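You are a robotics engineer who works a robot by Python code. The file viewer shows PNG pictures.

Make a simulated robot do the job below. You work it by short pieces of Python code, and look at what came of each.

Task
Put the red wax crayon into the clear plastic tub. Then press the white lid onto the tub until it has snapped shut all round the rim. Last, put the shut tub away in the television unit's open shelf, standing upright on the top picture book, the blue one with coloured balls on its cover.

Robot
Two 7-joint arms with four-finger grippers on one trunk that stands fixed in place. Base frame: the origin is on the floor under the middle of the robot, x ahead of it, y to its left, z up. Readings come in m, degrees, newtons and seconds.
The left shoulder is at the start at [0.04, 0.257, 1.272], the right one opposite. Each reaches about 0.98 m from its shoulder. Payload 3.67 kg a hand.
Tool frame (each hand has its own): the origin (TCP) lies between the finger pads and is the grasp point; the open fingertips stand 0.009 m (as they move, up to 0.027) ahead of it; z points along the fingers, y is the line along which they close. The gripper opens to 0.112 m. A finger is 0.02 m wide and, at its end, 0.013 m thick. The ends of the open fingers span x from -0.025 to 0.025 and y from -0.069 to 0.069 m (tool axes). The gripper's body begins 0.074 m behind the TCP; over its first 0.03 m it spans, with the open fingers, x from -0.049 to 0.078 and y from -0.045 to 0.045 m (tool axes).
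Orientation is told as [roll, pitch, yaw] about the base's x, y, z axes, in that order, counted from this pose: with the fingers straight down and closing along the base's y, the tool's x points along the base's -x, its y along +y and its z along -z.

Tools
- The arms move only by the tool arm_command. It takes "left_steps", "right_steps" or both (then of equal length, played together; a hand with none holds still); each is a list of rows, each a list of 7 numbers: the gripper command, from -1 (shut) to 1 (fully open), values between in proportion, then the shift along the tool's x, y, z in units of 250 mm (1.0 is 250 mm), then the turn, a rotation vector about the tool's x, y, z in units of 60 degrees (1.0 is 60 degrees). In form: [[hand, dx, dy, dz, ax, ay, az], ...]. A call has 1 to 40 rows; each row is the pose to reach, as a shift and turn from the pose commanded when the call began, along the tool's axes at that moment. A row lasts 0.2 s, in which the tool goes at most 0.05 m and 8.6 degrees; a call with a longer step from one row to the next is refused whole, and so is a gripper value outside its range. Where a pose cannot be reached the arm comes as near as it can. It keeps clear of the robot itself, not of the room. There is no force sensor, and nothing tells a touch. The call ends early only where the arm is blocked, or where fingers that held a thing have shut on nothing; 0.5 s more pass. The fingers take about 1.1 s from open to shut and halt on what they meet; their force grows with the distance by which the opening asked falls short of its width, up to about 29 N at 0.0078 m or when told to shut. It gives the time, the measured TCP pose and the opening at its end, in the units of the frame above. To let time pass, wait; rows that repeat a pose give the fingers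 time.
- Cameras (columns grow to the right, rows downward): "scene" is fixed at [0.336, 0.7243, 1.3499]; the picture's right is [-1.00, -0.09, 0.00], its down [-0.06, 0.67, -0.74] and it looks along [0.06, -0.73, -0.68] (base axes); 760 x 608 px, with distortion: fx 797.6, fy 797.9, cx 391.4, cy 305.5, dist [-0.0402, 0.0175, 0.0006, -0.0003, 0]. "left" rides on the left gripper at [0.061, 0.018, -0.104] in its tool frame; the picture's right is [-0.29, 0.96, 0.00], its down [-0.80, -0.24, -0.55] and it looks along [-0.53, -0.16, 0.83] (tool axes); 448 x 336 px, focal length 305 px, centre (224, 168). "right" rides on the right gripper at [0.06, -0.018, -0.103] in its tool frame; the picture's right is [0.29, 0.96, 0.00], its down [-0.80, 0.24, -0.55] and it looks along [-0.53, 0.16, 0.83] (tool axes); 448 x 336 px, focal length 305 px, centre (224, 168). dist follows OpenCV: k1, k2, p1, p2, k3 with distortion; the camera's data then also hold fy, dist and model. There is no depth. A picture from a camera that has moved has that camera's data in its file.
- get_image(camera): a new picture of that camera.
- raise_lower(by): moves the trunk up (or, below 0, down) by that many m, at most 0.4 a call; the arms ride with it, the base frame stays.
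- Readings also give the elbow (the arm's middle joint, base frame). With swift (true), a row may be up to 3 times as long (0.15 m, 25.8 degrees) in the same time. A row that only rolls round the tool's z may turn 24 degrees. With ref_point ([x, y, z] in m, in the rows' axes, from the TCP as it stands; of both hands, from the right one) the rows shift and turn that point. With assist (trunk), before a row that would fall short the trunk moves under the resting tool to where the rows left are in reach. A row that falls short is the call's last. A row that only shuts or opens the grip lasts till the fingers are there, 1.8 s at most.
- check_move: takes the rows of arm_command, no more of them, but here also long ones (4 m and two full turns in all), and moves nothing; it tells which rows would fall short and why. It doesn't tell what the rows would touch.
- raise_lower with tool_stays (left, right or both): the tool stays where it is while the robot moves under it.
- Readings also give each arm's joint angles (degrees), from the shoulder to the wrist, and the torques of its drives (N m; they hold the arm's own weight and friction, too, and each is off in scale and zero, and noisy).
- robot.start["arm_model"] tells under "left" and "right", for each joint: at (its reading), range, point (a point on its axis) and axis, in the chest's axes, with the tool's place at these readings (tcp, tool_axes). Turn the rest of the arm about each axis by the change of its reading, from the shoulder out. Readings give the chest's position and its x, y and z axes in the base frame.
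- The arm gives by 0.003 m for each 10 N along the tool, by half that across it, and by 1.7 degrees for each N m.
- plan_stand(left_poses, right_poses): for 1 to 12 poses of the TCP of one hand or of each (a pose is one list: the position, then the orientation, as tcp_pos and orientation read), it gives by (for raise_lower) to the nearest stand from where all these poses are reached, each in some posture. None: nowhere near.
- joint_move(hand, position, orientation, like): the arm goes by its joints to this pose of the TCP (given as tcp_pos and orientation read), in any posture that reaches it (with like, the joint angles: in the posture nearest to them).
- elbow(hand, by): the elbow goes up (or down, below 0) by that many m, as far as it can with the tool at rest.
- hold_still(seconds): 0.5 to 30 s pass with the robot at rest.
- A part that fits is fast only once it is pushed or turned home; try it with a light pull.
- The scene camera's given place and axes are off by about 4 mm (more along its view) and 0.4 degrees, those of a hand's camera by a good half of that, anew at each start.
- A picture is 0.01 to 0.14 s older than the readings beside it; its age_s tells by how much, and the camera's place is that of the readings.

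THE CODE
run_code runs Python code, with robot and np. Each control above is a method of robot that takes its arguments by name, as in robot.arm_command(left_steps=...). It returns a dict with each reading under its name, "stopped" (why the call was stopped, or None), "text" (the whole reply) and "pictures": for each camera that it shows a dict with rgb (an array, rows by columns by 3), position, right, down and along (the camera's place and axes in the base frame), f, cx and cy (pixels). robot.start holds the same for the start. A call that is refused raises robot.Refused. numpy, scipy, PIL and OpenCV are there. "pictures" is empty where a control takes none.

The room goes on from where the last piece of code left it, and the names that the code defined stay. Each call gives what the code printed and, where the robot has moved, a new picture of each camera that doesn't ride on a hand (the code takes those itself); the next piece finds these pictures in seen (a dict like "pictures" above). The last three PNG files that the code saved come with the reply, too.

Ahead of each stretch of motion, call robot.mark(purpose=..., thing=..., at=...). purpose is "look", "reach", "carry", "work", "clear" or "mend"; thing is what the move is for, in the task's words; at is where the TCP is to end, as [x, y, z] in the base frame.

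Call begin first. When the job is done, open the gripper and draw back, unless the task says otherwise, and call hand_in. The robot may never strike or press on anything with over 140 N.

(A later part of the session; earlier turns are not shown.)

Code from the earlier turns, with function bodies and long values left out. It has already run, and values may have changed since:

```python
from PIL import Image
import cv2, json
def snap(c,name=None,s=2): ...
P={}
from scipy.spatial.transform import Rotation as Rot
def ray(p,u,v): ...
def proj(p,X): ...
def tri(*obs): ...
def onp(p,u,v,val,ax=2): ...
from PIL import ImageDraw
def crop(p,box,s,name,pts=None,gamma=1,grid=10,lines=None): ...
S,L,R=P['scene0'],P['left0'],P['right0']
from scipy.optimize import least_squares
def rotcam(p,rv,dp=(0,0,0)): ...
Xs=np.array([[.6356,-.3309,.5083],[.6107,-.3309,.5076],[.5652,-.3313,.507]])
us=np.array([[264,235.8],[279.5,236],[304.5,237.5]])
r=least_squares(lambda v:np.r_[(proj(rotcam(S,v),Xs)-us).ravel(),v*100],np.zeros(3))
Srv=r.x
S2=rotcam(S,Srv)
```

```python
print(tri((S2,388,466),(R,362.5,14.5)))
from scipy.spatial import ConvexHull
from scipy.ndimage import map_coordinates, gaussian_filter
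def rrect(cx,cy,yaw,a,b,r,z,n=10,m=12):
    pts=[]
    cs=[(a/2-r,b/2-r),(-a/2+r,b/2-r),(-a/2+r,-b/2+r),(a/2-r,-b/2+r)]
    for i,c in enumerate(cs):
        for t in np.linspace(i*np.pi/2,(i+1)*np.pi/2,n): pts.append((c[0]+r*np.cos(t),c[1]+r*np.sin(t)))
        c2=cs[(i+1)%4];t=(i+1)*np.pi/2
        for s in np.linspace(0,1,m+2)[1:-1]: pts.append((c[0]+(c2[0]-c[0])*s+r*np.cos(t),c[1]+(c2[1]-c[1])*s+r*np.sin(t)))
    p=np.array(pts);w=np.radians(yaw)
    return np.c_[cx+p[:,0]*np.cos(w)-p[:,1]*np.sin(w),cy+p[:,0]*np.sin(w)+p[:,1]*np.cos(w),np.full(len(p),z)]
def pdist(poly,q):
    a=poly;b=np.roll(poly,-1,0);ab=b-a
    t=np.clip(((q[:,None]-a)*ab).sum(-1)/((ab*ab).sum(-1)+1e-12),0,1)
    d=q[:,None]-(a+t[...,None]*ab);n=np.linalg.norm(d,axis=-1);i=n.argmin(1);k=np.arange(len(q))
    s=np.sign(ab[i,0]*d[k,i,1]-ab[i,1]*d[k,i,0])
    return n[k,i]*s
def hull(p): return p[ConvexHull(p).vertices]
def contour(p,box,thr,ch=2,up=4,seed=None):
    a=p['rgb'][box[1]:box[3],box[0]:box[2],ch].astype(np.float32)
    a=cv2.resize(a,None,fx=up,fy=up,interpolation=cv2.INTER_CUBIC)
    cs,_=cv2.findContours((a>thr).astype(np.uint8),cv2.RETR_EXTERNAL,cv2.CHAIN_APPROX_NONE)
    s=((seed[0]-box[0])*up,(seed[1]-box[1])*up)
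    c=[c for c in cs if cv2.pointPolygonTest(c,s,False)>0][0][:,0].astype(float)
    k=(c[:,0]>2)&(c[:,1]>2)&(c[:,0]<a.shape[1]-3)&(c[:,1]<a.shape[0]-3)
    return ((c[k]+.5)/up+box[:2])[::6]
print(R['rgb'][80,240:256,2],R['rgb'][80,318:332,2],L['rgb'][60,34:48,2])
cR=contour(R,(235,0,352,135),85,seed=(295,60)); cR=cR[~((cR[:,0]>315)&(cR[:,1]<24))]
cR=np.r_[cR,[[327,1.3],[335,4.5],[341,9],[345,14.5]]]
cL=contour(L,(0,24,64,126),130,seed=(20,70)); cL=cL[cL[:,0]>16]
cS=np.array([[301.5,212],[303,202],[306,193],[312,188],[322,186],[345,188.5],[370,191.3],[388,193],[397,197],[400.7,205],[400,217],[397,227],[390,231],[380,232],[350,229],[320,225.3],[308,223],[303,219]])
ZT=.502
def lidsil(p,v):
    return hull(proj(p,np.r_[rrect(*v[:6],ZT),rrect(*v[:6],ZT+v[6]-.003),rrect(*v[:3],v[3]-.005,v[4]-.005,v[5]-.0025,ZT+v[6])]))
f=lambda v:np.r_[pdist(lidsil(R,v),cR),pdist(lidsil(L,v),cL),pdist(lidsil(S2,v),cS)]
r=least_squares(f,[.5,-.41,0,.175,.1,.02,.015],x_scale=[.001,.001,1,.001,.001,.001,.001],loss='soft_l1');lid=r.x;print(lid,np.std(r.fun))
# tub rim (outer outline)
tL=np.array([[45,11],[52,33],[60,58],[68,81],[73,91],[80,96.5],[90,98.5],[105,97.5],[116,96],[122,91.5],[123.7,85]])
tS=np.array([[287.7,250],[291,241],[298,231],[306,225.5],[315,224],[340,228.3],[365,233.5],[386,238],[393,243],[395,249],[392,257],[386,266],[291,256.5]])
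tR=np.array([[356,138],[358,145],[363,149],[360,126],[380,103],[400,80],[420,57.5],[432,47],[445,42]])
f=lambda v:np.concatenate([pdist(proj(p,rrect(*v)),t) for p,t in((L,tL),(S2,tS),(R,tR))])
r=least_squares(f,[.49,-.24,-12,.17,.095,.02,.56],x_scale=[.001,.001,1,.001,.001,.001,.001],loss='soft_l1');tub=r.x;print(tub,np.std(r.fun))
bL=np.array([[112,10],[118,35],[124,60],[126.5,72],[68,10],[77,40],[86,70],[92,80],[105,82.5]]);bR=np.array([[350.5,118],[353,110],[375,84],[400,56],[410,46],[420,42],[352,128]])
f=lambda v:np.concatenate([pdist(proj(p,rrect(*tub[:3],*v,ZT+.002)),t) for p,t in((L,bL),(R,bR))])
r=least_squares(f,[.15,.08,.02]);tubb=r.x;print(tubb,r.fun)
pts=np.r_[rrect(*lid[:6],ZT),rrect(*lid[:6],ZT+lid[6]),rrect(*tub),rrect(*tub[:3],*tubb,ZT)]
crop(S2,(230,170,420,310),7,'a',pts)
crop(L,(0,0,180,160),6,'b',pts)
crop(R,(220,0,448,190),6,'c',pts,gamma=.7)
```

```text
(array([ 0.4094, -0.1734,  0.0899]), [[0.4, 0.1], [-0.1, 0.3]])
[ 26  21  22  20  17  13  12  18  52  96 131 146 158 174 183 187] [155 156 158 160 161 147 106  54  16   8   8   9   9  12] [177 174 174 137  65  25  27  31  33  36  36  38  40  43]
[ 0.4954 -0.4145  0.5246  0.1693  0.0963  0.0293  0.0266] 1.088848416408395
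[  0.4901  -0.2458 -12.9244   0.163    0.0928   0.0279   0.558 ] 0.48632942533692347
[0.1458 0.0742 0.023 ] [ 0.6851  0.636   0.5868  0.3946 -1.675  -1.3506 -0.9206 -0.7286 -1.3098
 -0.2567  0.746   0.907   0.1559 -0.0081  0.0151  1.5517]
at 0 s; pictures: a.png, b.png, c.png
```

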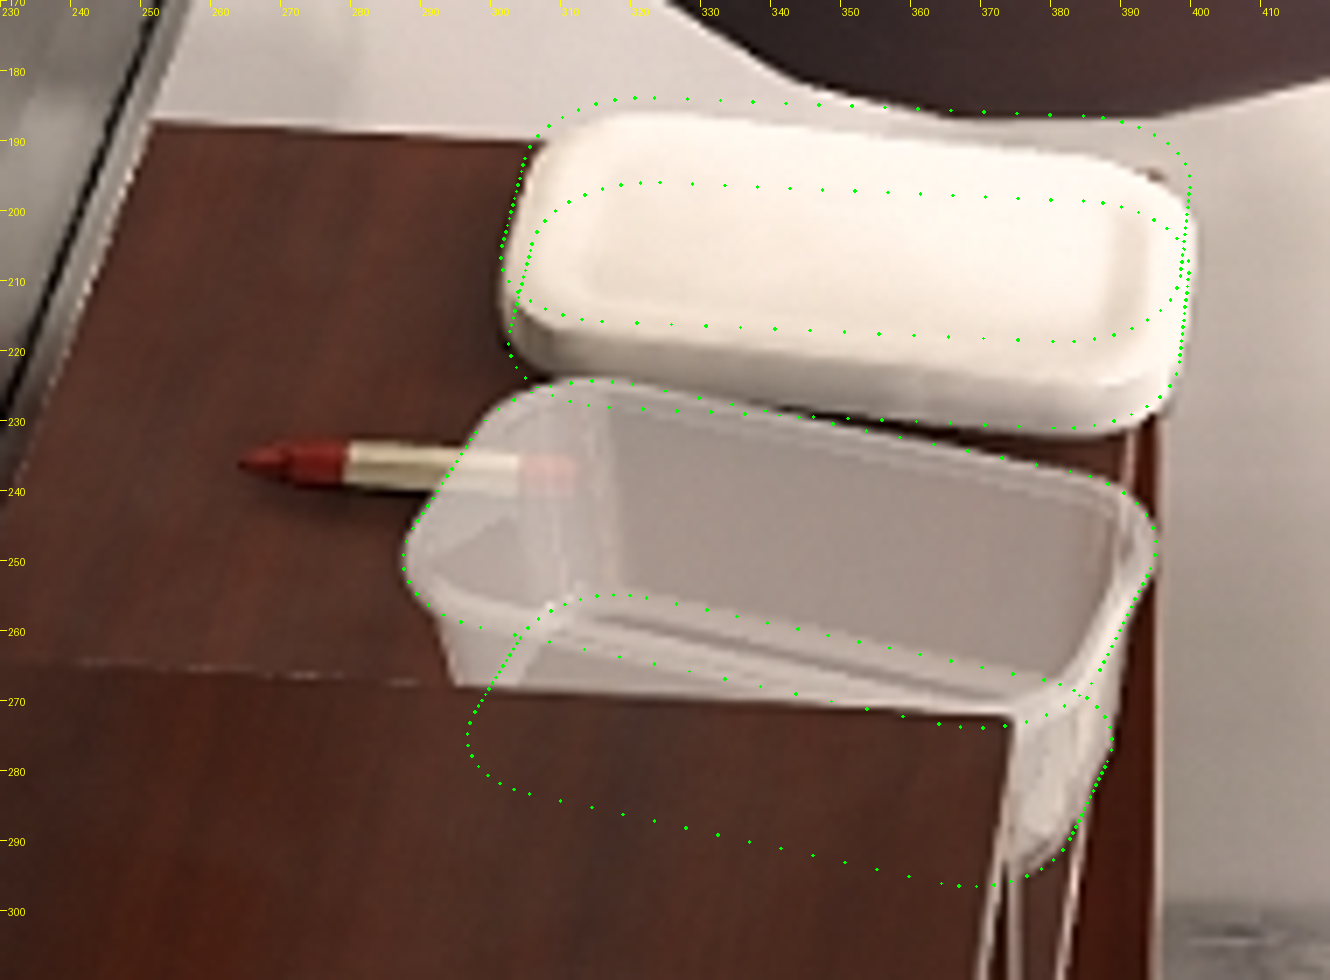

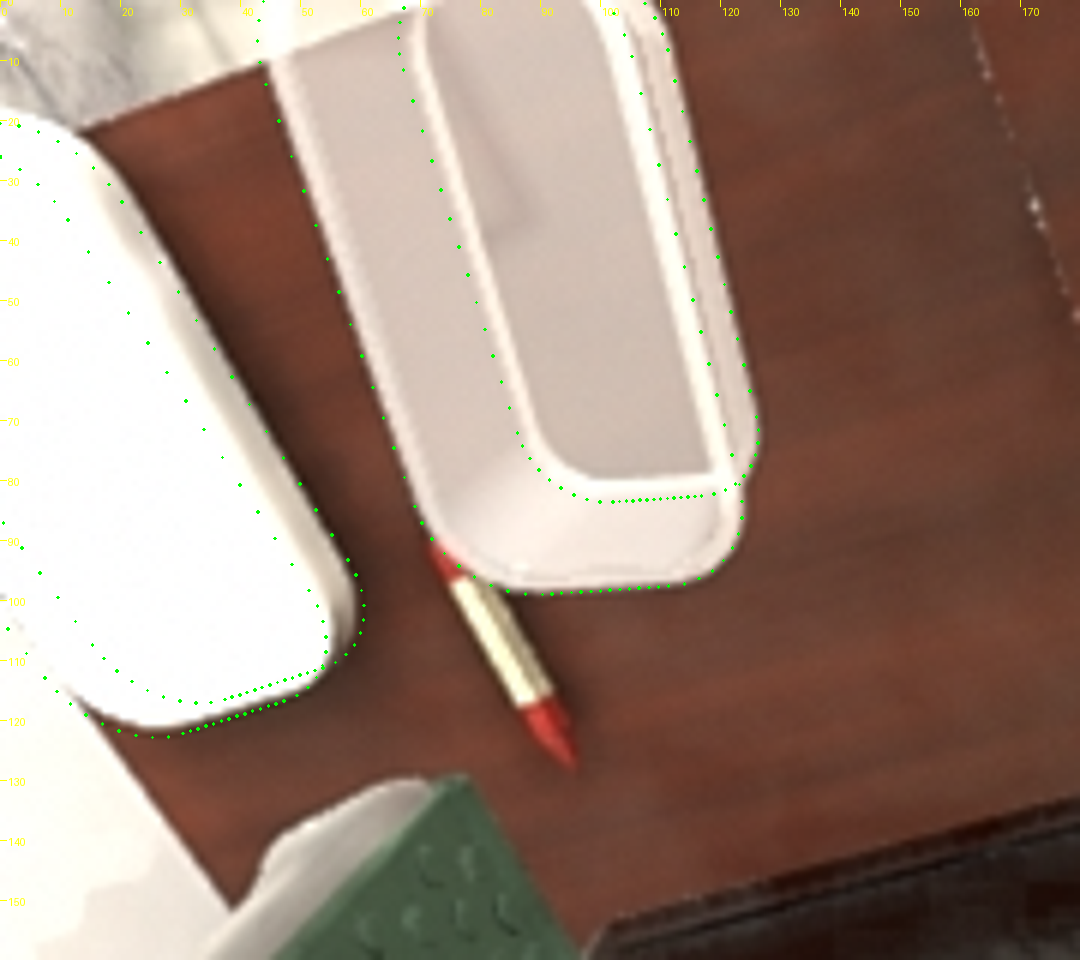

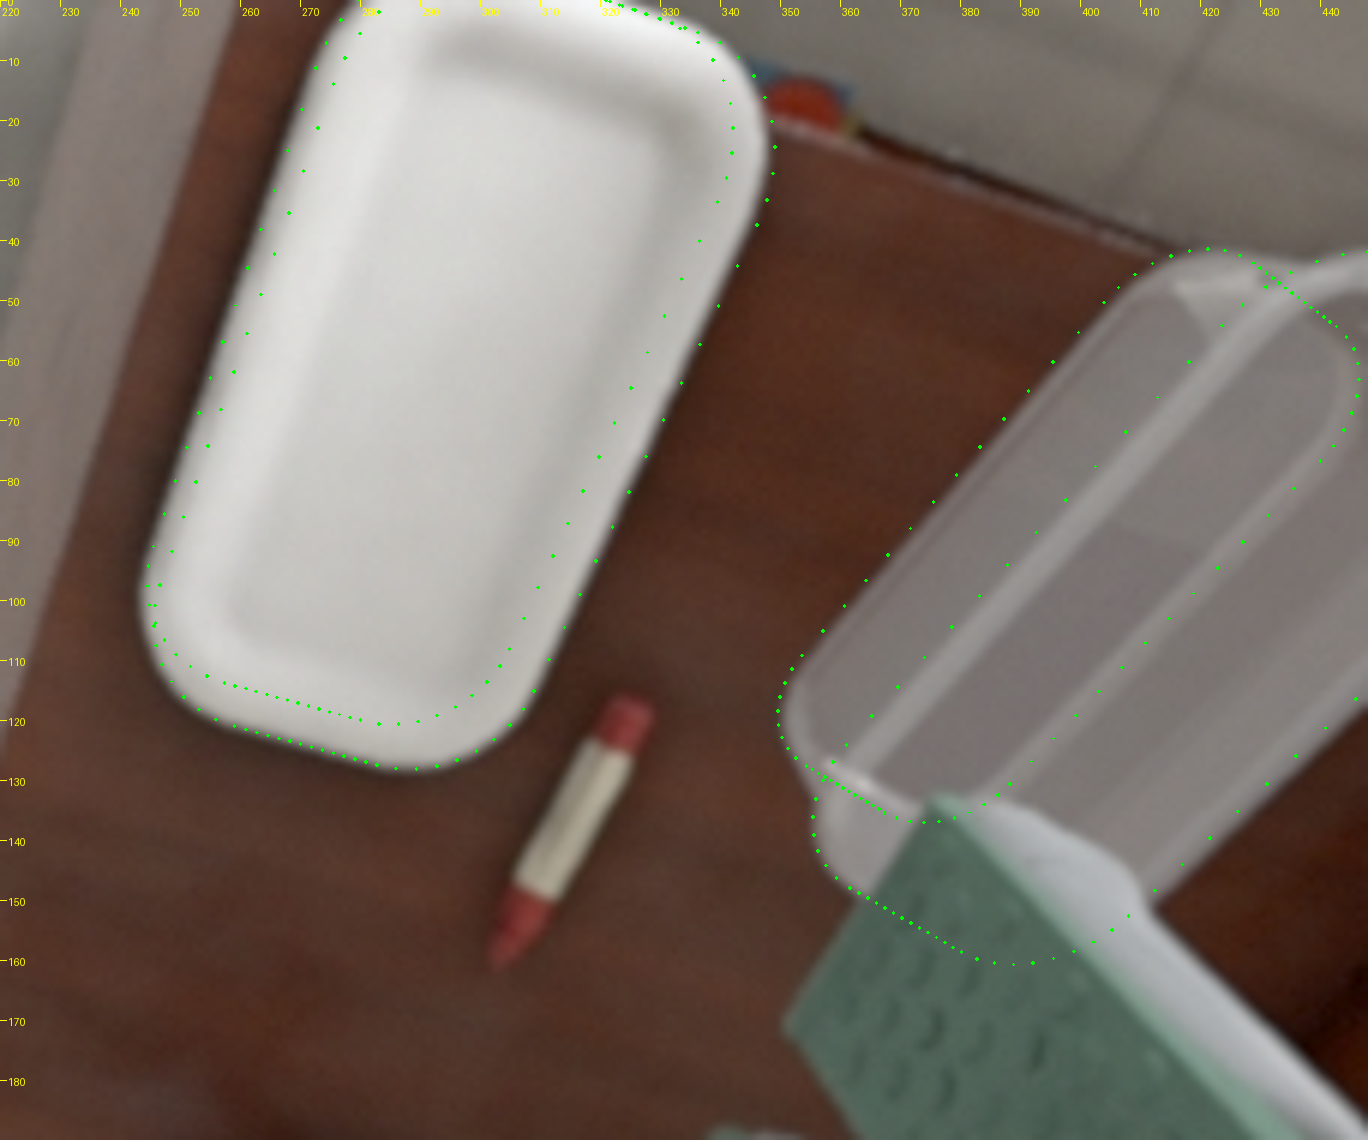

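```python
R0=np.diag([-1.,1,-1])
def o2R(o): return Rot.from_euler('xyz',o,degrees=True).as_matrix()@R0
def R2o(M): return Rot.from_matrix(M@R0).as_euler('xyz',degrees=True)
top=[[.597,-.331,.53,0,0,0],[.49,-.246,.55,0,0,-13],[.495,-.414,.52,0,0,0],[.56,-.26,.58,0,0,-13],[.43,-.23,.58,0,0,-13],[.49,-.246,.56,0,-25,-13]]
print(robot.plan_stand(right_poses=top)['text'])
for pit in(-15,-25,-35,-45):
    print(pit,robot.plan_stand(right_poses=[[.51,-.28,.135,0,pit,0]])['text'])
    print(pit,robot.plan_stand(right_poses=[[.51,-.28,.135,0,pit,0],[.3,-.35,.5,0,pit,0],[.3,-.35,.6,0,pit,0],[.32,-.33,.3,0,pit,0],[.49,-.246,.56,0,pit,-13]])['text'])
# trunk outline
for u,v in((566,100),(552,180),(540,270),(526,350),(512,430),(507,480)):
    print(onp(S2,u,v,0,1),onp(S2,u,v,-.1,1))
# pad corners in tool frame
def toolcam(p,pos,ori):
    M=o2R(ori);q=dict(p)
    for k in('right','down','along'):q[k]=M.T@np.array(p[k])
    q['position']=M.T@(np.array(p['position'])-pos);return q
RT=toolcam(R,robot.start['right_tcp_pos'],robot.start['right_orientation']);print(RT['position'])
for u,v in((376,133),(351,170),(340,189),(320,219),(405,250),(358,302)):print(onp(RT,u,v,.056,1))
for u,v in((90,50),(89,102),(86,126),(85,167)):print(onp(RT,u,v,-.056,1))
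```

```text
by: -0.3
-15 by: None
-15 by: None
-25 by: None
-25 by: None
-35 by: None
-35 by: None
-45 by: None
-45 by: None
[0.2194 0.     0.9629] [ 0.2033 -0.1     0.9095]
[0.2202 0.     0.8681] [ 0.2042 -0.1     0.8016]
[0.2168 0.     0.742 ] [ 0.2003 -0.1     0.658 ]
[0.2172 0.     0.6062] [ 0.2008 -0.1     0.5036]
[0.2175 0.     0.4406] [ 0.2011 -0.1     0.315 ]
[0.2119 0.     0.3176] [ 0.1948 -0.1     0.1751]
[ 0.0599 -0.0181 -0.1027]
[0.0239 0.056  0.006 ]
[0.0048 0.056  0.0067]
[-0.0054  0.056   0.006 ]
[-0.0248  0.056   0.0064]
[ 0.0062  0.056  -0.0389]
[-0.0216  0.056  -0.0392]
[ 0.0222 -0.056   0.01  ]
[ 0.0012 -0.056   0.0121]
[-0.0088 -0.056   0.0102]
[-0.0308 -0.056   0.0119]
at 0 s; pictures: scene
```

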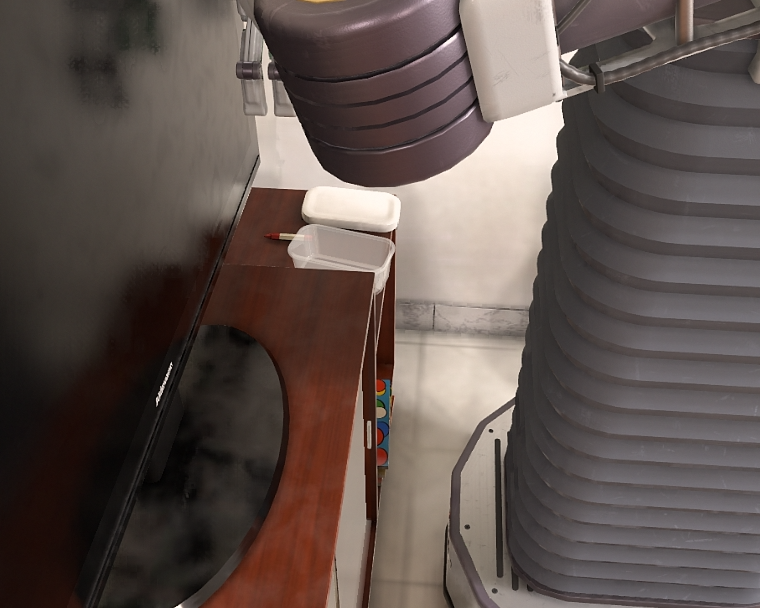

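```python
AM=robot.start['arm_model']
CH0=np.array(robot.start['chest position']);CA0=np.array(robot.start['chest axes']).T
def fk(q,h='right',ch=CH0,ca=CA0):
    m=AM[h];Rm=np.eye(3);t=np.zeros(3);pts=[];axs=[]
    for i in range(7):
        p=np.array(m['point'][i]);a=np.array(m['axis'][i]);a=a/np.linalg.norm(a)
        pts.append(Rm@p+t);axs.append(Rm@a)
        Q=Rot.from_rotvec(a*np.radians(q[i]-m['at'][i])).as_matrix()
        t=t+Rm@(p-Q@p);Rm=Rm@Q
    return ca@(Rm@np.array(m['tcp'])+t)+ch, ca@Rm@np.array(m['tool_axes']).T, np.array(pts)@ca.T+ch, np.array(axs)@ca.T
print(fk(robot.start['right_joint angles'])[:3])
q=np.array([0,0,0,2,0,0,0.]);x=fk(q);print(x[0],x[2],np.linalg.norm(x[2][5]-x[2][1]))
import time;t0=time.time()
for X in([.51,-.28,.135],[.48,-.28,.145],[.46,-.28,.145],[.44,-.30,.145],[.48,-.28,.2],[.3,-.35,.5],[.3,-.35,.3]):
    print(X,[ (pit,robot.plan_stand(right_poses=[X+[0,pit,0]])['by']) for pit in(-15,-30,-45,-60)],time.time()-t0)
```

```text
(array([ 0.4666, -0.5205,  0.8457]), array([[-1.    ,  0.0005,  0.0033],
       [ 0.0004,  1.    , -0.0031],
       [-0.0033, -0.0031, -1.    ]]), array([[ 0.0388, -0.1817,  1.2715],
       [ 0.0388, -0.2572,  1.2715],
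       [ 0.0397, -0.354 ,  1.2296],
       [ 0.0735, -0.577 ,  1.1264],
       [ 0.2024, -0.5785,  1.0982],
       [ 0.4658, -0.5199,  1.0672],
       [ 0.466 , -0.52  ,  1.0122]]))
[ 0.0605 -0.2572  0.2983] [[ 0.0388 -0.1817  1.2715]
 [ 0.0388 -0.2572  1.2715]
 [ 0.0388 -0.2571  1.1661]
 [ 0.0711 -0.2572  0.9201]
 [ 0.0432 -0.2572  0.7912]
 [ 0.0527 -0.2572  0.5197]
 [ 0.0546 -0.2572  0.4647]] 0.7519689222561197
[0.51, -0.28, 0.135] [(-15, None), (-30, None), (-45, None), (-60, None)] 0.6560914516448975
[0.48, -0.28, 0.145] [(-15, None), (-30, -0.3), (-45, None), (-60, None)] 1.4027519226074219
[0.46, -0.28, 0.145] [(-15, -0.3), (-30, -0.3), (-45, None), (-60, None)] 2.068162679672241
[0.44, -0.3, 0.145] [(-15, -0.3), (-30, -0.3), (-45, -0.3), (-60, None)] 2.7411744594573975
[0.48, -0.28, 0.2] [(-15, -0.3), (-30, -0.3), (-45, -0.3), (-60, -0.3)] 3.4255599975585938
[0.3, -0.35, 0.5] [(-15, 0.0), (-30, 0.0), (-45, -0.1), (-60, -0.1)] 4.222201108932495
[0.3, -0.35, 0.3] [(-15, -0.2), (-30, -0.2), (-45, -0.3), (-60, -0.3)] 4.904764175415039
at 0 s; pictures: scene
```

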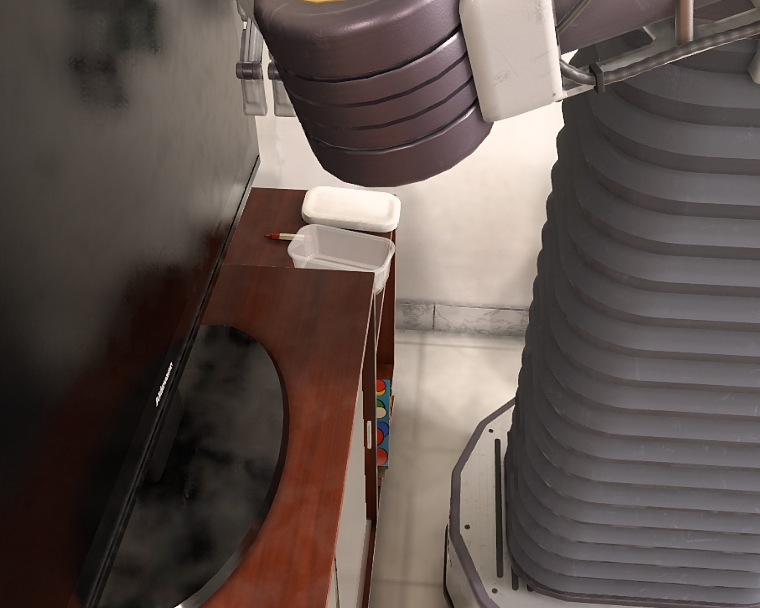

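```python
for t in top: print(t,robot.plan_stand(right_poses=[t])['by'])
for t in top[:1]:
    for pit in(-5,-10,-15): print(pit,robot.plan_stand(right_poses=[t[:3]+[0,pit,0]])['by'])
cur=dict(p=np.array(robot.start['right_tcp_pos']),R=o2R(robot.start['right_orientation']),g=1.)
def row(p,M,g):
    return [float(np.clip(g,-1,1))]+list(map(float,cur['R'].T@(np.array(p)-cur['p'])/.25))+list(map(float,Rot.from_matrix(cur['R'].T@M).as_rotvec(degrees=True)/60))
c=robot.check_move(right_steps=[row([.52,-.36,.75],o2R([0,0,0]),0),row([.597,-.331,.65],o2R([0,0,0]),0),row([.597,-.331,.53],o2R([0,0,0]),0)]);print({k:v for k,v in c.items() if k!='pictures'})
crop(R,(100,0,220,180),6,'b',gamma=.8,grid=10)
print(onp(S2,400,301,-.64,1),onp(S2,400,303,-.635,1))
for u,v in((167,0),(170,0),(175,0),(144,140)):print(onp(R,u,v,.08))
```

```text
[0.597, -0.331, 0.53, 0, 0, 0] -0.3
[0.49, -0.246, 0.55, 0, 0, -13] -0.1
[0.495, -0.414, 0.52, 0, 0, 0] -0.2
[0.56, -0.26, 0.58, 0, 0, -13] -0.2
[0.43, -0.23, 0.58, 0, 0, -13] -0.1
[0.49, -0.246, 0.56, 0, -25, -13] -0.1
-5 -0.3
-10 -0.3
-15 -0.2
{'stopped': None, 'text': 'right hand would fall short: row 3 (row 3: the arm is stretched; short by 0.013 m and 0.0 degrees; the last pose is in reach with the trunk moved by -0.1 m; with assist the robot looks for a place from which the rows are in reach)', 'right hand would fall short': 'row 3 (row 3: the arm is stretched; short by 0.013 m and 0.0 degrees; the last pose is in reach with the trunk moved by -0.1 m; with assist the robot looks for a place from which the rows are in reach)'}
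[ 0.421  -0.64    0.0874] [ 0.4206 -0.635   0.0857]
[ 0.5203 -0.6524  0.08  ]
[ 0.5181 -0.6452  0.08  ]
[ 0.5145 -0.6333  0.08  ]
[ 0.9302 -0.648   0.08  ]
at 0 s; pictures: scene, b.png
```

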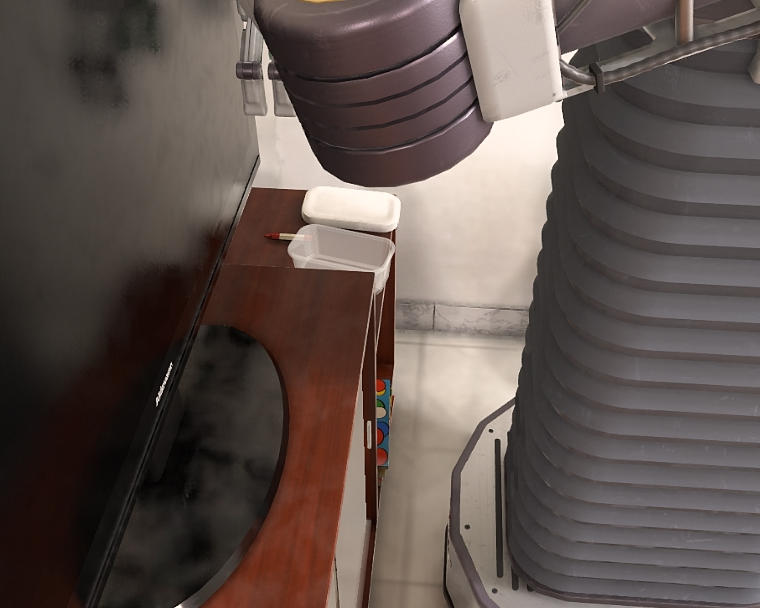

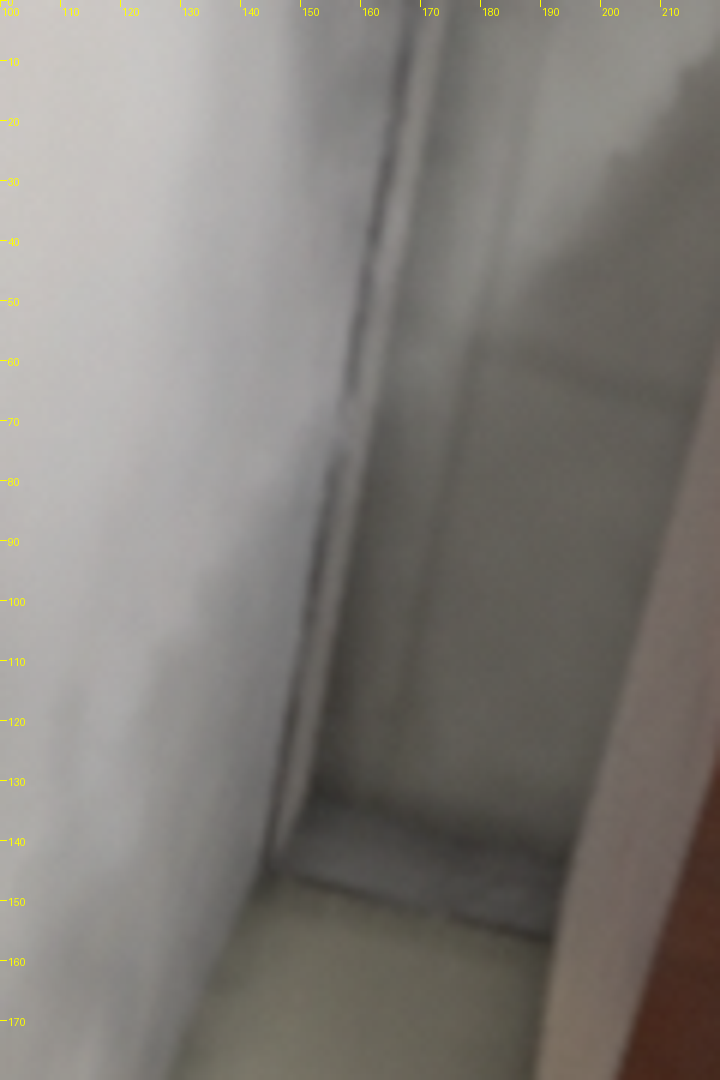

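```python
from scipy.interpolate import PchipInterpolator
last=dict(robot.start)
def g_of(w): return w/.112*2-1
def show(r):
    global last;last=r
    print('stopped',r['stopped'],'t',r['time_s'],'\n tcp',r['right_tcp_pos'],r['right_orientation'],'w',r['right_grip_width'],'cmd',cur['p'],'\n q',r['right_joint angles'],'tau',r['right_joint torques'],'\n elbow',r['right_elbow'],'chest',r['chest position'],'L',r['left_tcp_pos'],r['left_elbow'])
def plan(wps,n,ease=True):
    # wps: list of (pos, ori, grip); smooth path from the commanded pose
    K=np.array([np.r_[cur['p'],R2o(cur['R']),cur['g']]]+[np.r_[p,o,g] for p,o,g in wps])
    d=np.maximum(np.linalg.norm(np.diff(K[:,:3],axis=0),axis=1),np.linalg.norm(np.diff(K[:,3:6],axis=0),axis=1)*.004)+1e-4
    s=np.r_[0,np.cumsum(d)]/d.sum();t=np.arange(1,n+1)/n
    if ease: t=.3*t+.7*(3*t*t-2*t**3)
    return PchipInterpolator(s,K)(t)
def run(Q,**kw):
    rows=[row(k[:3],o2R(k[3:6]),k[6]) for k in Q]
    r=robot.arm_command(right_steps=rows,**kw)
    k=Q[-1];cur.update(p=np.array(k[:3]),R=o2R(k[3:6]),g=float(k[6]));show(r)
    if r['stopped']: print(r['text'])
    return r
def go(wps,n,**kw): return run(plan(wps,n),**kw)
def chk(wps,n): print(robot.check_move(right_steps=[row(k[:3],o2R(k[3:6]),k[6]) for k in plan(wps,n)])['text'])
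def grip(g): return run([np.r_[cur['p'],R2o(cur['R']),g]])
def rs(name):
    p=snap('right');p['tcp']=np.array(last['right_tcp_pos']);p['ori']=np.array(last['right_orientation']);p['w']=last['right_grip_width'];P[name]=p;return p
robot.mark(purpose='reach',thing='red wax crayon',at=[.597,-.331,.531])
go([([.50,-.37,.77],[0,0,0],g_of(.034))],7)
R1=rs('r1')
```

```text
stopped None t 2.7 
 tcp [0.499, -0.3711, 0.7722] [-0.1, 0.0, 0.0] w 0.0336 cmd [ 0.5  -0.37  0.77] 
 q [12.7, 48.7, -27.7, 98.1, 48.4, -86.6, 24.3] tau [16.32, 14.04, 7.95, 8.78, -0.11, -0.2, 0.25] 
 elbow [0.1219, -0.5085, 1.0379] chest [0.0053, -0.002, 1.2714] L [0.5065, -0.024, 0.9636] [0.3636, 0.3499, 1.1737]
at 3 s; pictures: scene, right.png
```

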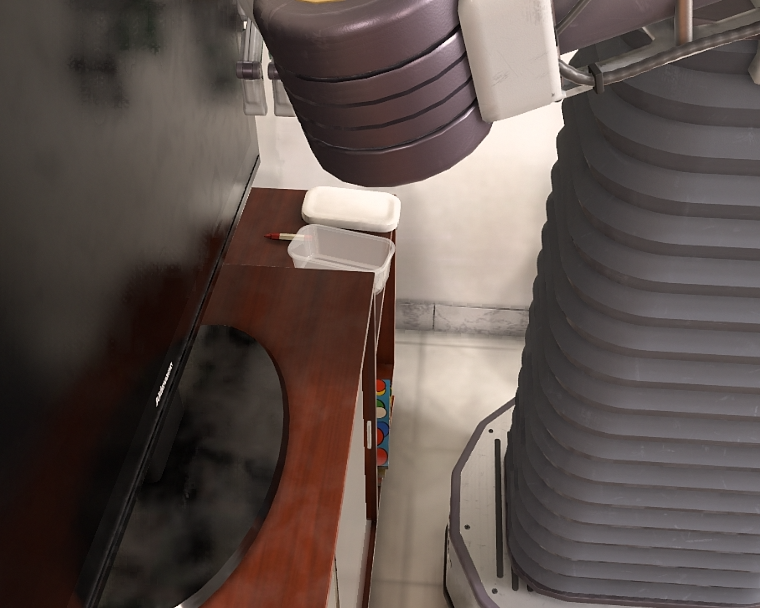

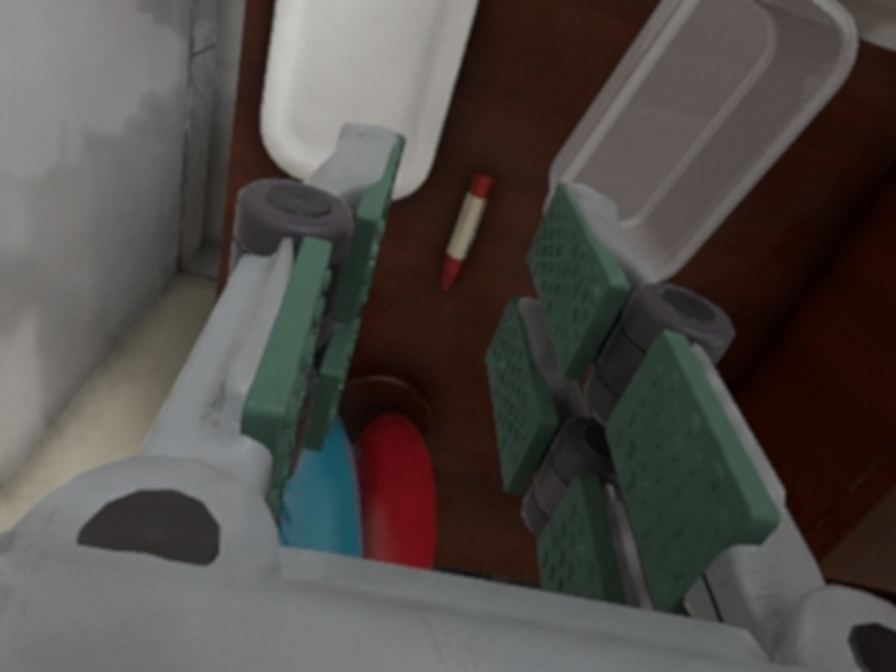

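```python
r=robot.raise_lower(by=-.045,tool_stays='left');cur['p']=cur['p']+[0,0,-.045];show(r)
R2=rs('r2')
RT=toolcam(R1,R1['tcp'],R1['ori'])
for u,v in((281,92),(264,129),(255,150),(243,180)):print(onp(RT,u,v,.0168,1))
print(tri((R1,222.5,146),(R,302.7,161.5),(L,95.8,128)))
chk([([.592,-.331,.6],[0,0,0],cur['g']),([.592,-.331,.529],[0,0,0],cur['g'])],10)
if abs(r['right_tcp_pos'][2]-cur['p'][2])<.005:
    go([([.592,-.331,.60],[0,0,0],cur['g'])],7)
    R3=rs('r3')
```

```text
stopped None t 4.0 
 tcp [0.4982, -0.3708, 0.7273] [-0.1, 0.0, 0.0] w 0.0336 cmd [ 0.5   -0.37   0.725] 
 q [12.8, 48.8, -28.0, 98.3, 48.6, -86.6, 24.5] tau [16.36, 14.56, 7.61, 7.83, -0.22, 0.12, 0.01] 
 elbow [0.1237, -0.5158, 0.9967] chest [0.005, -0.0011, 1.2255] L [0.5063, -0.0228, 0.9639] [0.3677, 0.3547, 1.1468]
[0.0259 0.0168 0.0148]
[0.0076 0.0168 0.0171]
[-0.0038  0.0168  0.0176]
[-0.021   0.0168  0.017 ]
(array([ 0.6365, -0.3309,  0.5093]), [[0.6, -1.7], [0.3, -0.0], [0.2, 1.3]])
every row is in reach
stopped None t 5.9 
 tcp [0.5912, -0.3313, 0.6028] [-0.1, 0.1, 0.1] w 0.0336 cmd [ 0.592 -0.331  0.6  ] 
 q [28.4, 28.0, -37.2, 61.1, 39.5, -74.5, 14.4] tau [21.33, 8.93, 5.73, 9.46, -0.25, 0.13, 0.15] 
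 elbow [0.2158, -0.4047, 0.9568] chest [0.0067, -0.0006, 1.2255] L [0.5071, -0.0235, 0.963] [0.37, 0.3551, 1.1447]
at 6 s; pictures: scene, right.png
```

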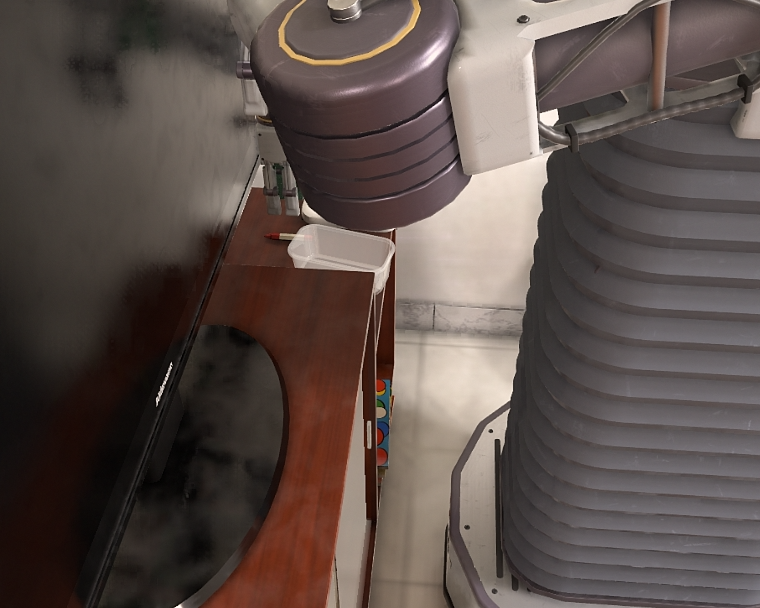

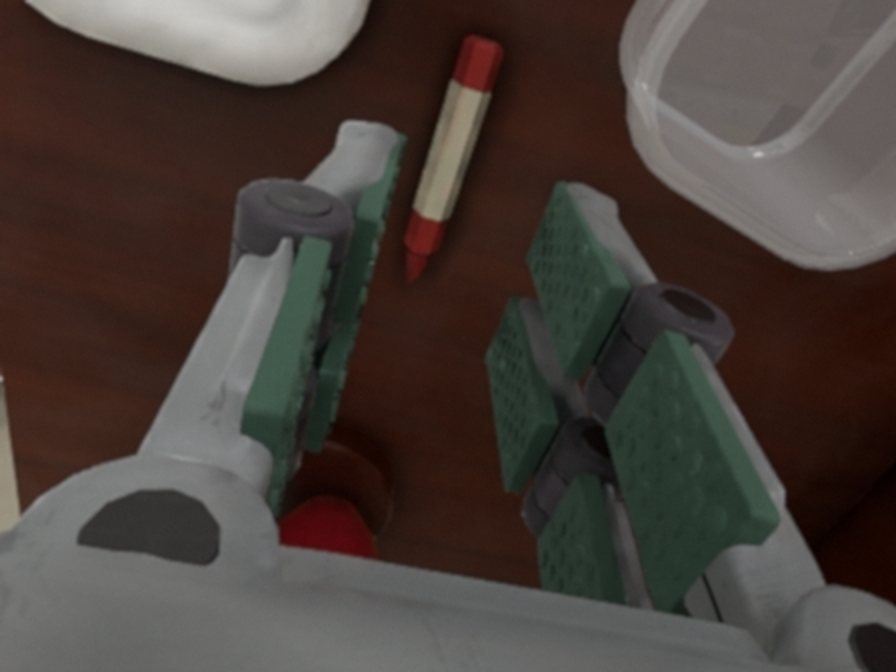

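```python
crop(R3,(170,0,330,200),6,'a',gamma=.7)
crop(R2,(170,0,330,200),6,'b',gamma=.7)
crop(R1,(170,0,330,200),6,'c',gamma=.7)
print(onp(RT,202.5,69,.025,0),onp(RT,280.5,92,.025,0),onp(RT,90,50,.025,0),onp(RT,376,133,.025,0))
```

```text
[ 0.025  -0.0154  0.0174] [0.025  0.0175 0.0179] [ 0.025  -0.0526  0.0015] [0.025  0.0546 0.0022]
at 6 s; pictures: a.png, b.png, c.png
```

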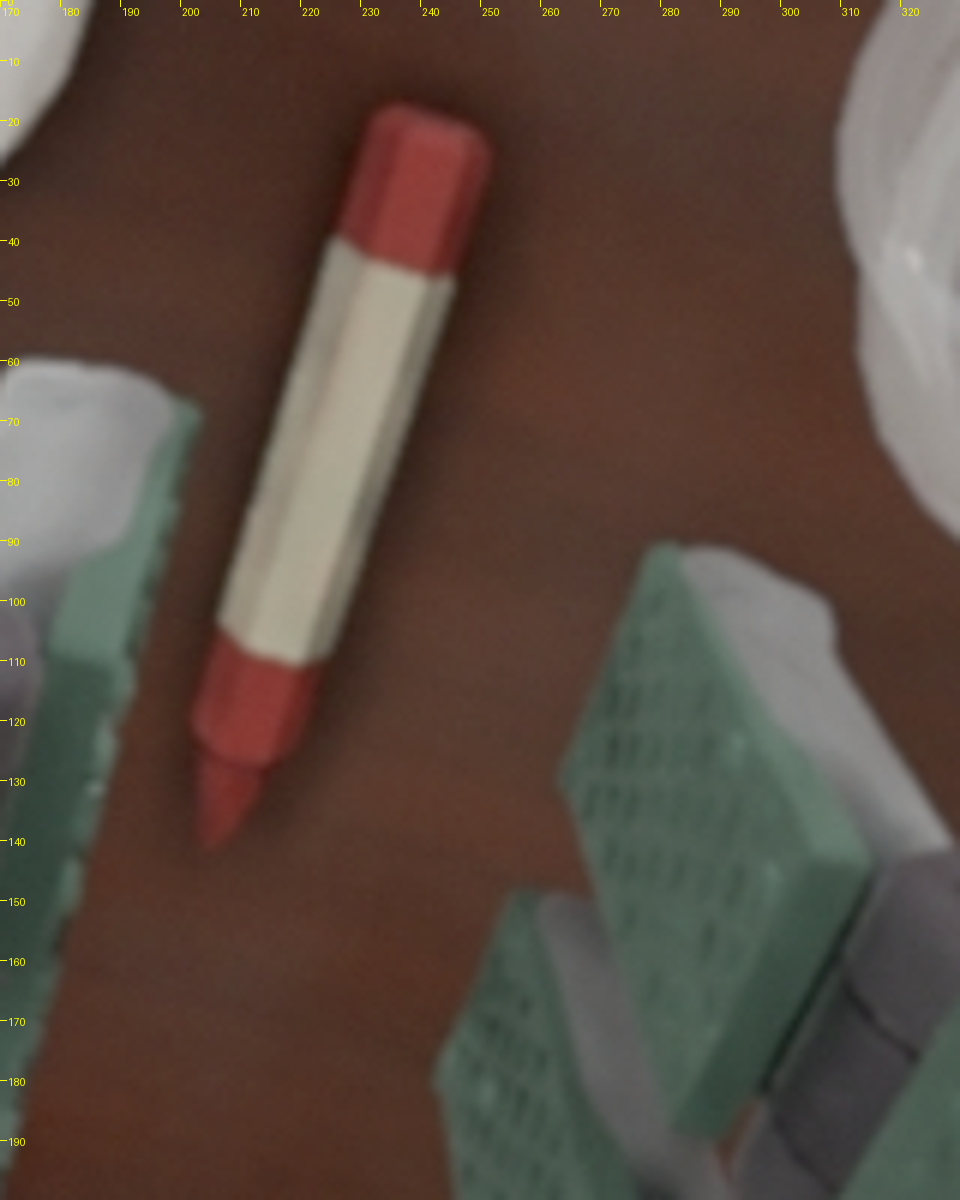

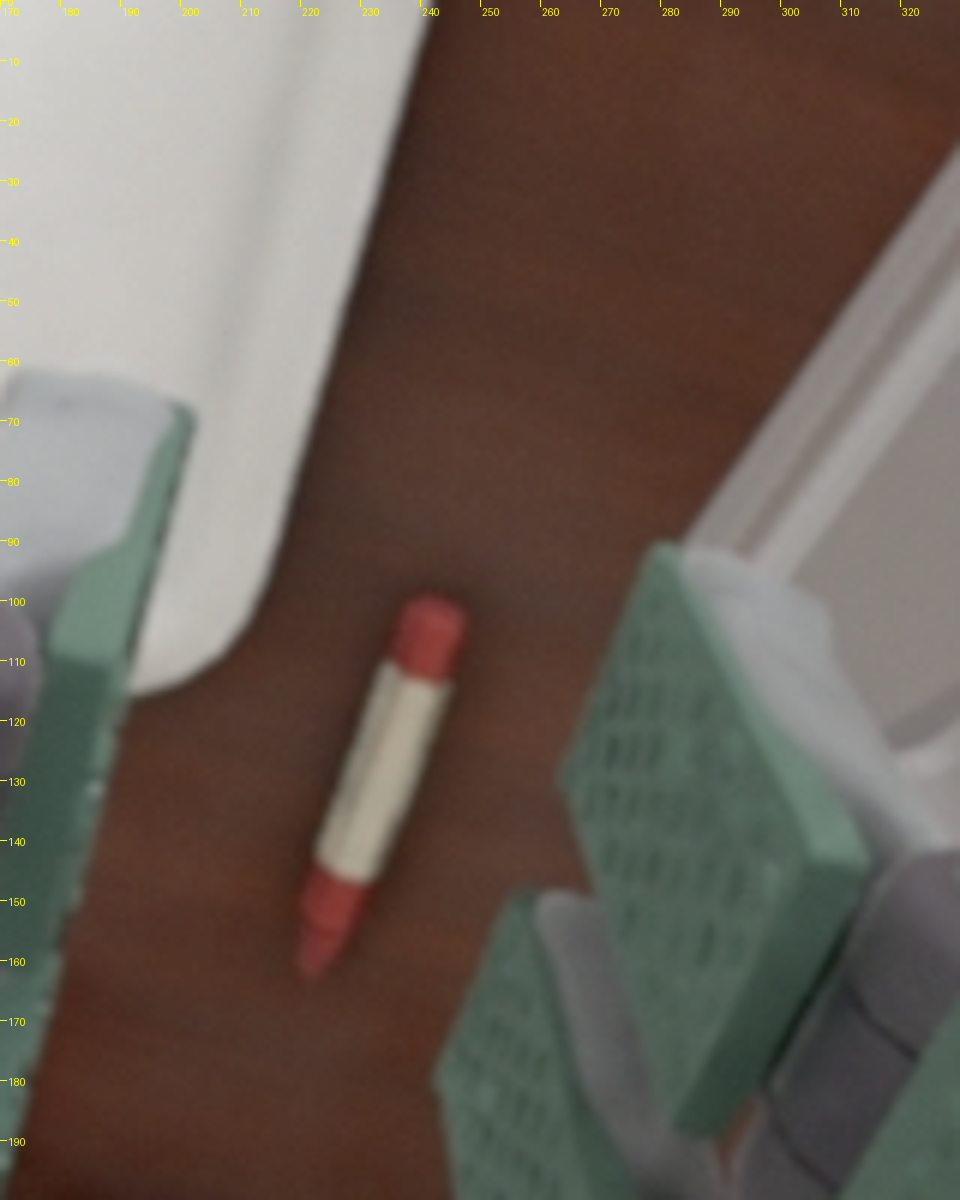

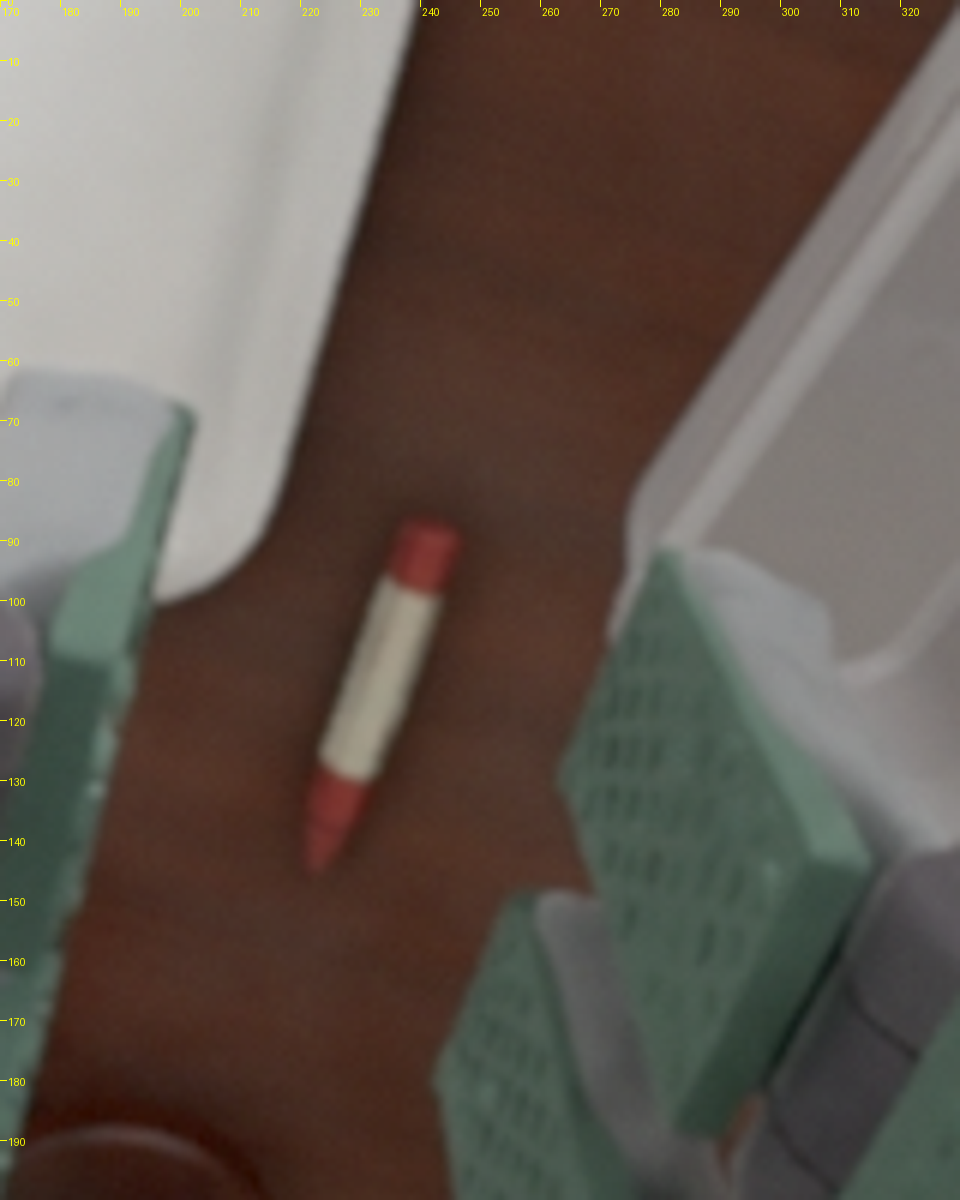

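```python
R['tcp']=np.array(robot.start['right_tcp_pos']);R['ori']=np.array(robot.start['right_orientation'])
def cal(p,v=None):
    v=CV if v is None else v
    M=o2R(p['ori']);return rotcam(p,M@v[:3],M@v[3:6])
obs=[[(R,302.7,161.5),(R1,222.5,146),(R2,221.8,163),(R3,205.2,141.5)],[(R,309,149),(R1,228,129.7),(R2,227,146.7),(R3,216,110)],[(R,321.5,124.3),(R1,239,98.2),(R2,240,113),(R3,237,44.5)]]
pads=[(0,1,1,376,133),(0,.2,1,351,170),(0,-.2,1,340,189),(0,-1,1,320,219),(0,1,-1,90,50),(0,.2,-1,89,102),(0,-.2,-1,86,126),(0,-1,-1,85,167),(1,1,1,278,91),(1,.2,1,263,130),(1,-.2,1,255,149),(1,-1,1,242,180),(1,1,-1,203,68)]
def f(v):
    o=[v[:3]/.004,v[3:6]/.002,[(v[8]-.025)/.0005]]
    T=rotcam(RT,v[:3],v[3:6])
    for k,x,s,u,w in pads:o.append((proj(T,[x*v[8],s*(.056,.0168)[k],v[6+k]])[0]-(u,w))/1.)
    for i,ob in enumerate(obs):
        for p,u,w in ob:o.append((proj(cal(p,v),v[9+3*i:12+3*i])[0]-(u,w))/.7)
    return np.concatenate(o)
r=least_squares(f,np.r_[np.zeros(6),.008,.024,.025,Xs.ravel()],x_scale=.001);CV=r.x[:6];print(np.degrees(r.x[:3]),r.x[3:9],r.x[9:].reshape(3,3),np.round(r.fun,1))
print(np.sqrt(np.diag(np.linalg.inv(r.jac.T@r.jac))))
for ob in obs:print(tri(*ob))
c3=cal(R3);print(onp(c3,225,39,.506),onp(c3,246,47,.506),onp(c3,241,19,.506))
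```

```text
[-0.3703  0.0196  0.138 ] [ 0.0015 -0.0025 -0.      0.0068  0.0244  0.0249] [[ 0.636  -0.3318  0.5109]
 [ 0.6114 -0.3312  0.509 ]
 [ 0.567  -0.3299  0.5055]] [-1.6  0.1  0.6  0.8 -1.2 -0.  -0.1 -0.3 -0.8 -0.3  1.3 -0.3 -0.5 -0.1
  0.4  0.5  0.1 -1.3  0.8  0.6 -0.3 -0.5 -1.   0.9 -0.5 -0.4  0.5  0.3
 -0.7  0.3  0.3  0.4  0.2 -0.3  0.5  0.2 -0.9 -0.1  0.8  0.1 -0.2 -0.2
  0.3  0.4 -0.5  1.4 -0.3 -1.   0.3 -0.4  1.   0.6 -0.3  0.6 -0.3 -0.5
 -0.1]
[0.0023 0.0021 0.0019 0.0003 0.0004 0.002  0.002  0.0021 0.0002 0.0021
 0.0007 0.0044 0.0017 0.0006 0.0044 0.0008 0.0006 0.0037]
(array([ 0.6387, -0.3305,  0.5081]), [[-0.2, 0.7], [0.4, -0.7], [0.0, 0.3], [-0.3, -0.8]])
(array([ 0.6138, -0.3303,  0.5067]), [[-0.2, 0.7], [0.3, -0.4], [0.8, -0.4], [-1.7, -0.2]])
(array([ 0.5691, -0.329 ,  0.5025]), [[-0.3, 0.9], [0.6, -0.4], [0.4, -0.6], [-1.2, -0.3]])
[ 0.566  -0.3379  0.506 ] [ 0.5667 -0.324   0.506 ] [ 0.5526 -0.332   0.506 ]
at 6 s; pictures: none, as the robot has not moved
```

```python
go([([.594,-.3308,.529],[0,0,-1],cur['g'])],6)
R4=rs('r4')
```

```text
stopped None t 7.5 
 tcp [0.593, -0.3319, 0.5317] [-0.1, -0.1, -0.9] w 0.0336 cmd [ 0.594  -0.3308  0.529 ] 
 q [32.3, 20.0, -38.1, 41.1, 38.1, -63.6, 8.9] tau [23.83, 7.23, 2.42, 8.89, -0.42, 0.07, 0.24] 
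 elbow [0.2411, -0.3588, 0.9535] chest [0.0067, -0.0006, 1.2255] L [0.507, -0.0235, 0.963] [0.37, 0.3551, 1.1447]
at 7 s; pictures: scene, right.png
```

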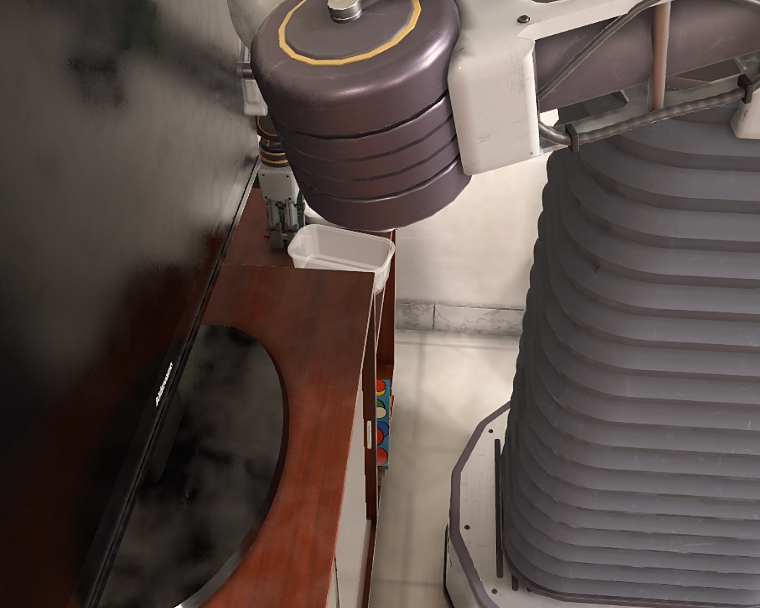

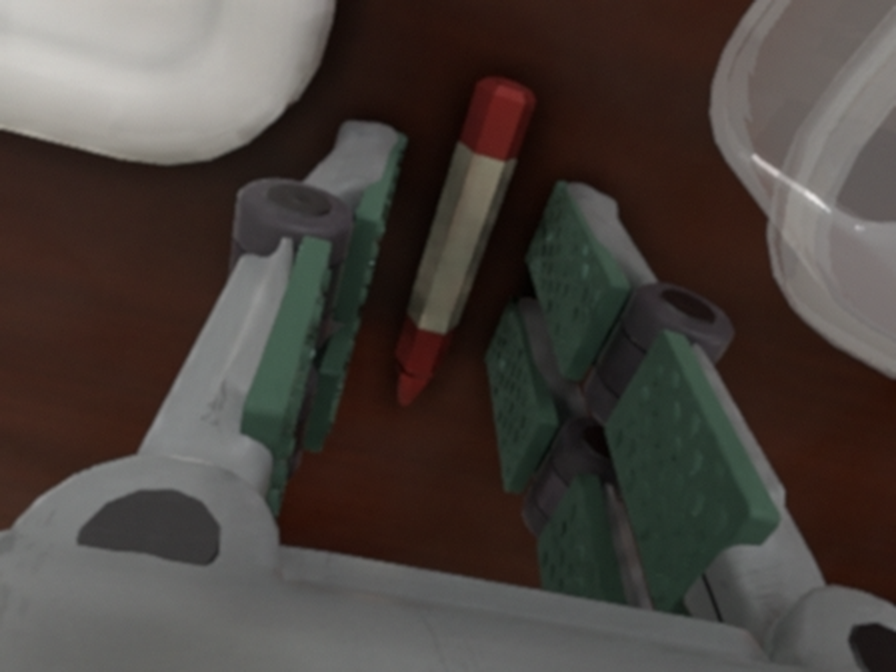

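```python
obs[0].append((R4,202,202.5));obs[1].append((R4,215.5,166));obs[2].append((R4,245,78.5))
r=least_squares(f,np.r_[np.zeros(6),.008,.024,.025,Xs.ravel()],x_scale=.001);CV=r.x[:6];print(np.degrees(r.x[:3]),r.x[3:9],r.x[9:].reshape(3,3),np.round(r.fun,1))
print(np.sqrt(np.diag(np.linalg.inv(r.jac.T@r.jac))))
for ob in obs:print(tri(*ob))
```

```text
[-0.3063 -0.0743  0.1433] [ 0.0017 -0.0023 -0.0001  0.0067  0.0242  0.025 ] [[ 0.6377 -0.3318  0.5082]
 [ 0.6114 -0.3314  0.51  ]
 [ 0.5674 -0.3302  0.5064]] [-1.3 -0.3  0.6  0.9 -1.1 -0.  -0.1 -0.2 -0.7 -0.3  1.3 -0.3 -0.4 -0.1
  0.5  0.4  0.1 -1.3  0.8  0.6 -0.3 -0.5 -1.1  1.  -0.5 -0.4  0.5  0.4
 -0.7  0.3  0.3  0.4  0.1 -1.   0.   0.1 -1.3 -0.3  0.3 -0.3 -0.3  0.7
  0.6  0.3  0.4  0.6 -0.5  1.5 -0.2 -1.3  0.6  0.  -0.3 -0.1  1.2  0.7
 -0.   0.6  0.1 -0.9  0.7  0.2 -0.9]
[0.0014 0.0015 0.0018 0.0003 0.0002 0.002  0.002  0.0021 0.0002 0.0015
 0.0004 0.0028 0.0013 0.0004 0.003  0.0007 0.0005 0.0033]
(array([ 0.6386, -0.3305,  0.5082]), [[-0.2, 0.7], [0.4, -0.7], [0.0, 0.4], [-0.3, -0.7], [-0.2, -0.3]])
(array([ 0.6138, -0.3302,  0.5072]), [[-0.0, 0.8], [0.5, -0.2], [0.9, -0.1], [-1.5, 0.1], [-1.4, -1.9]])
(array([ 0.5696, -0.3286,  0.5018]), [[-0.4, 1.0], [0.8, -0.2], [0.5, -0.4], [-0.9, 0.3], [-1.2, -2.4]])
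at 7 s; pictures: none, as the robot has not moved
```

```python
p=[.594,-.3305,.524]
run([np.r_[p,0,0,-1,g_of(.026)],np.r_[p,0,0,-1,g_of(.007)]])
R5=rs('r5')
```

```text
stopped None t 8.7 
 tcp [0.5932, -0.3312, 0.5295] [0.0, 0.0, -0.9] w 0.0101 cmd [ 0.594  -0.3305  0.524 ] 
 q [32.9, 19.4, -38.1, 39.5, 38.2, -63.1, 8.2] tau [18.7, 6.05, 0.73, 7.6, -0.08, 0.19, 0.16] 
 elbow [0.2462, -0.3568, 0.9558] chest [0.005, -0.0004, 1.2249] L [0.5069, -0.0231, 0.963] [0.37, 0.3551, 1.1447]
at 9 s; pictures: scene, right.png
```

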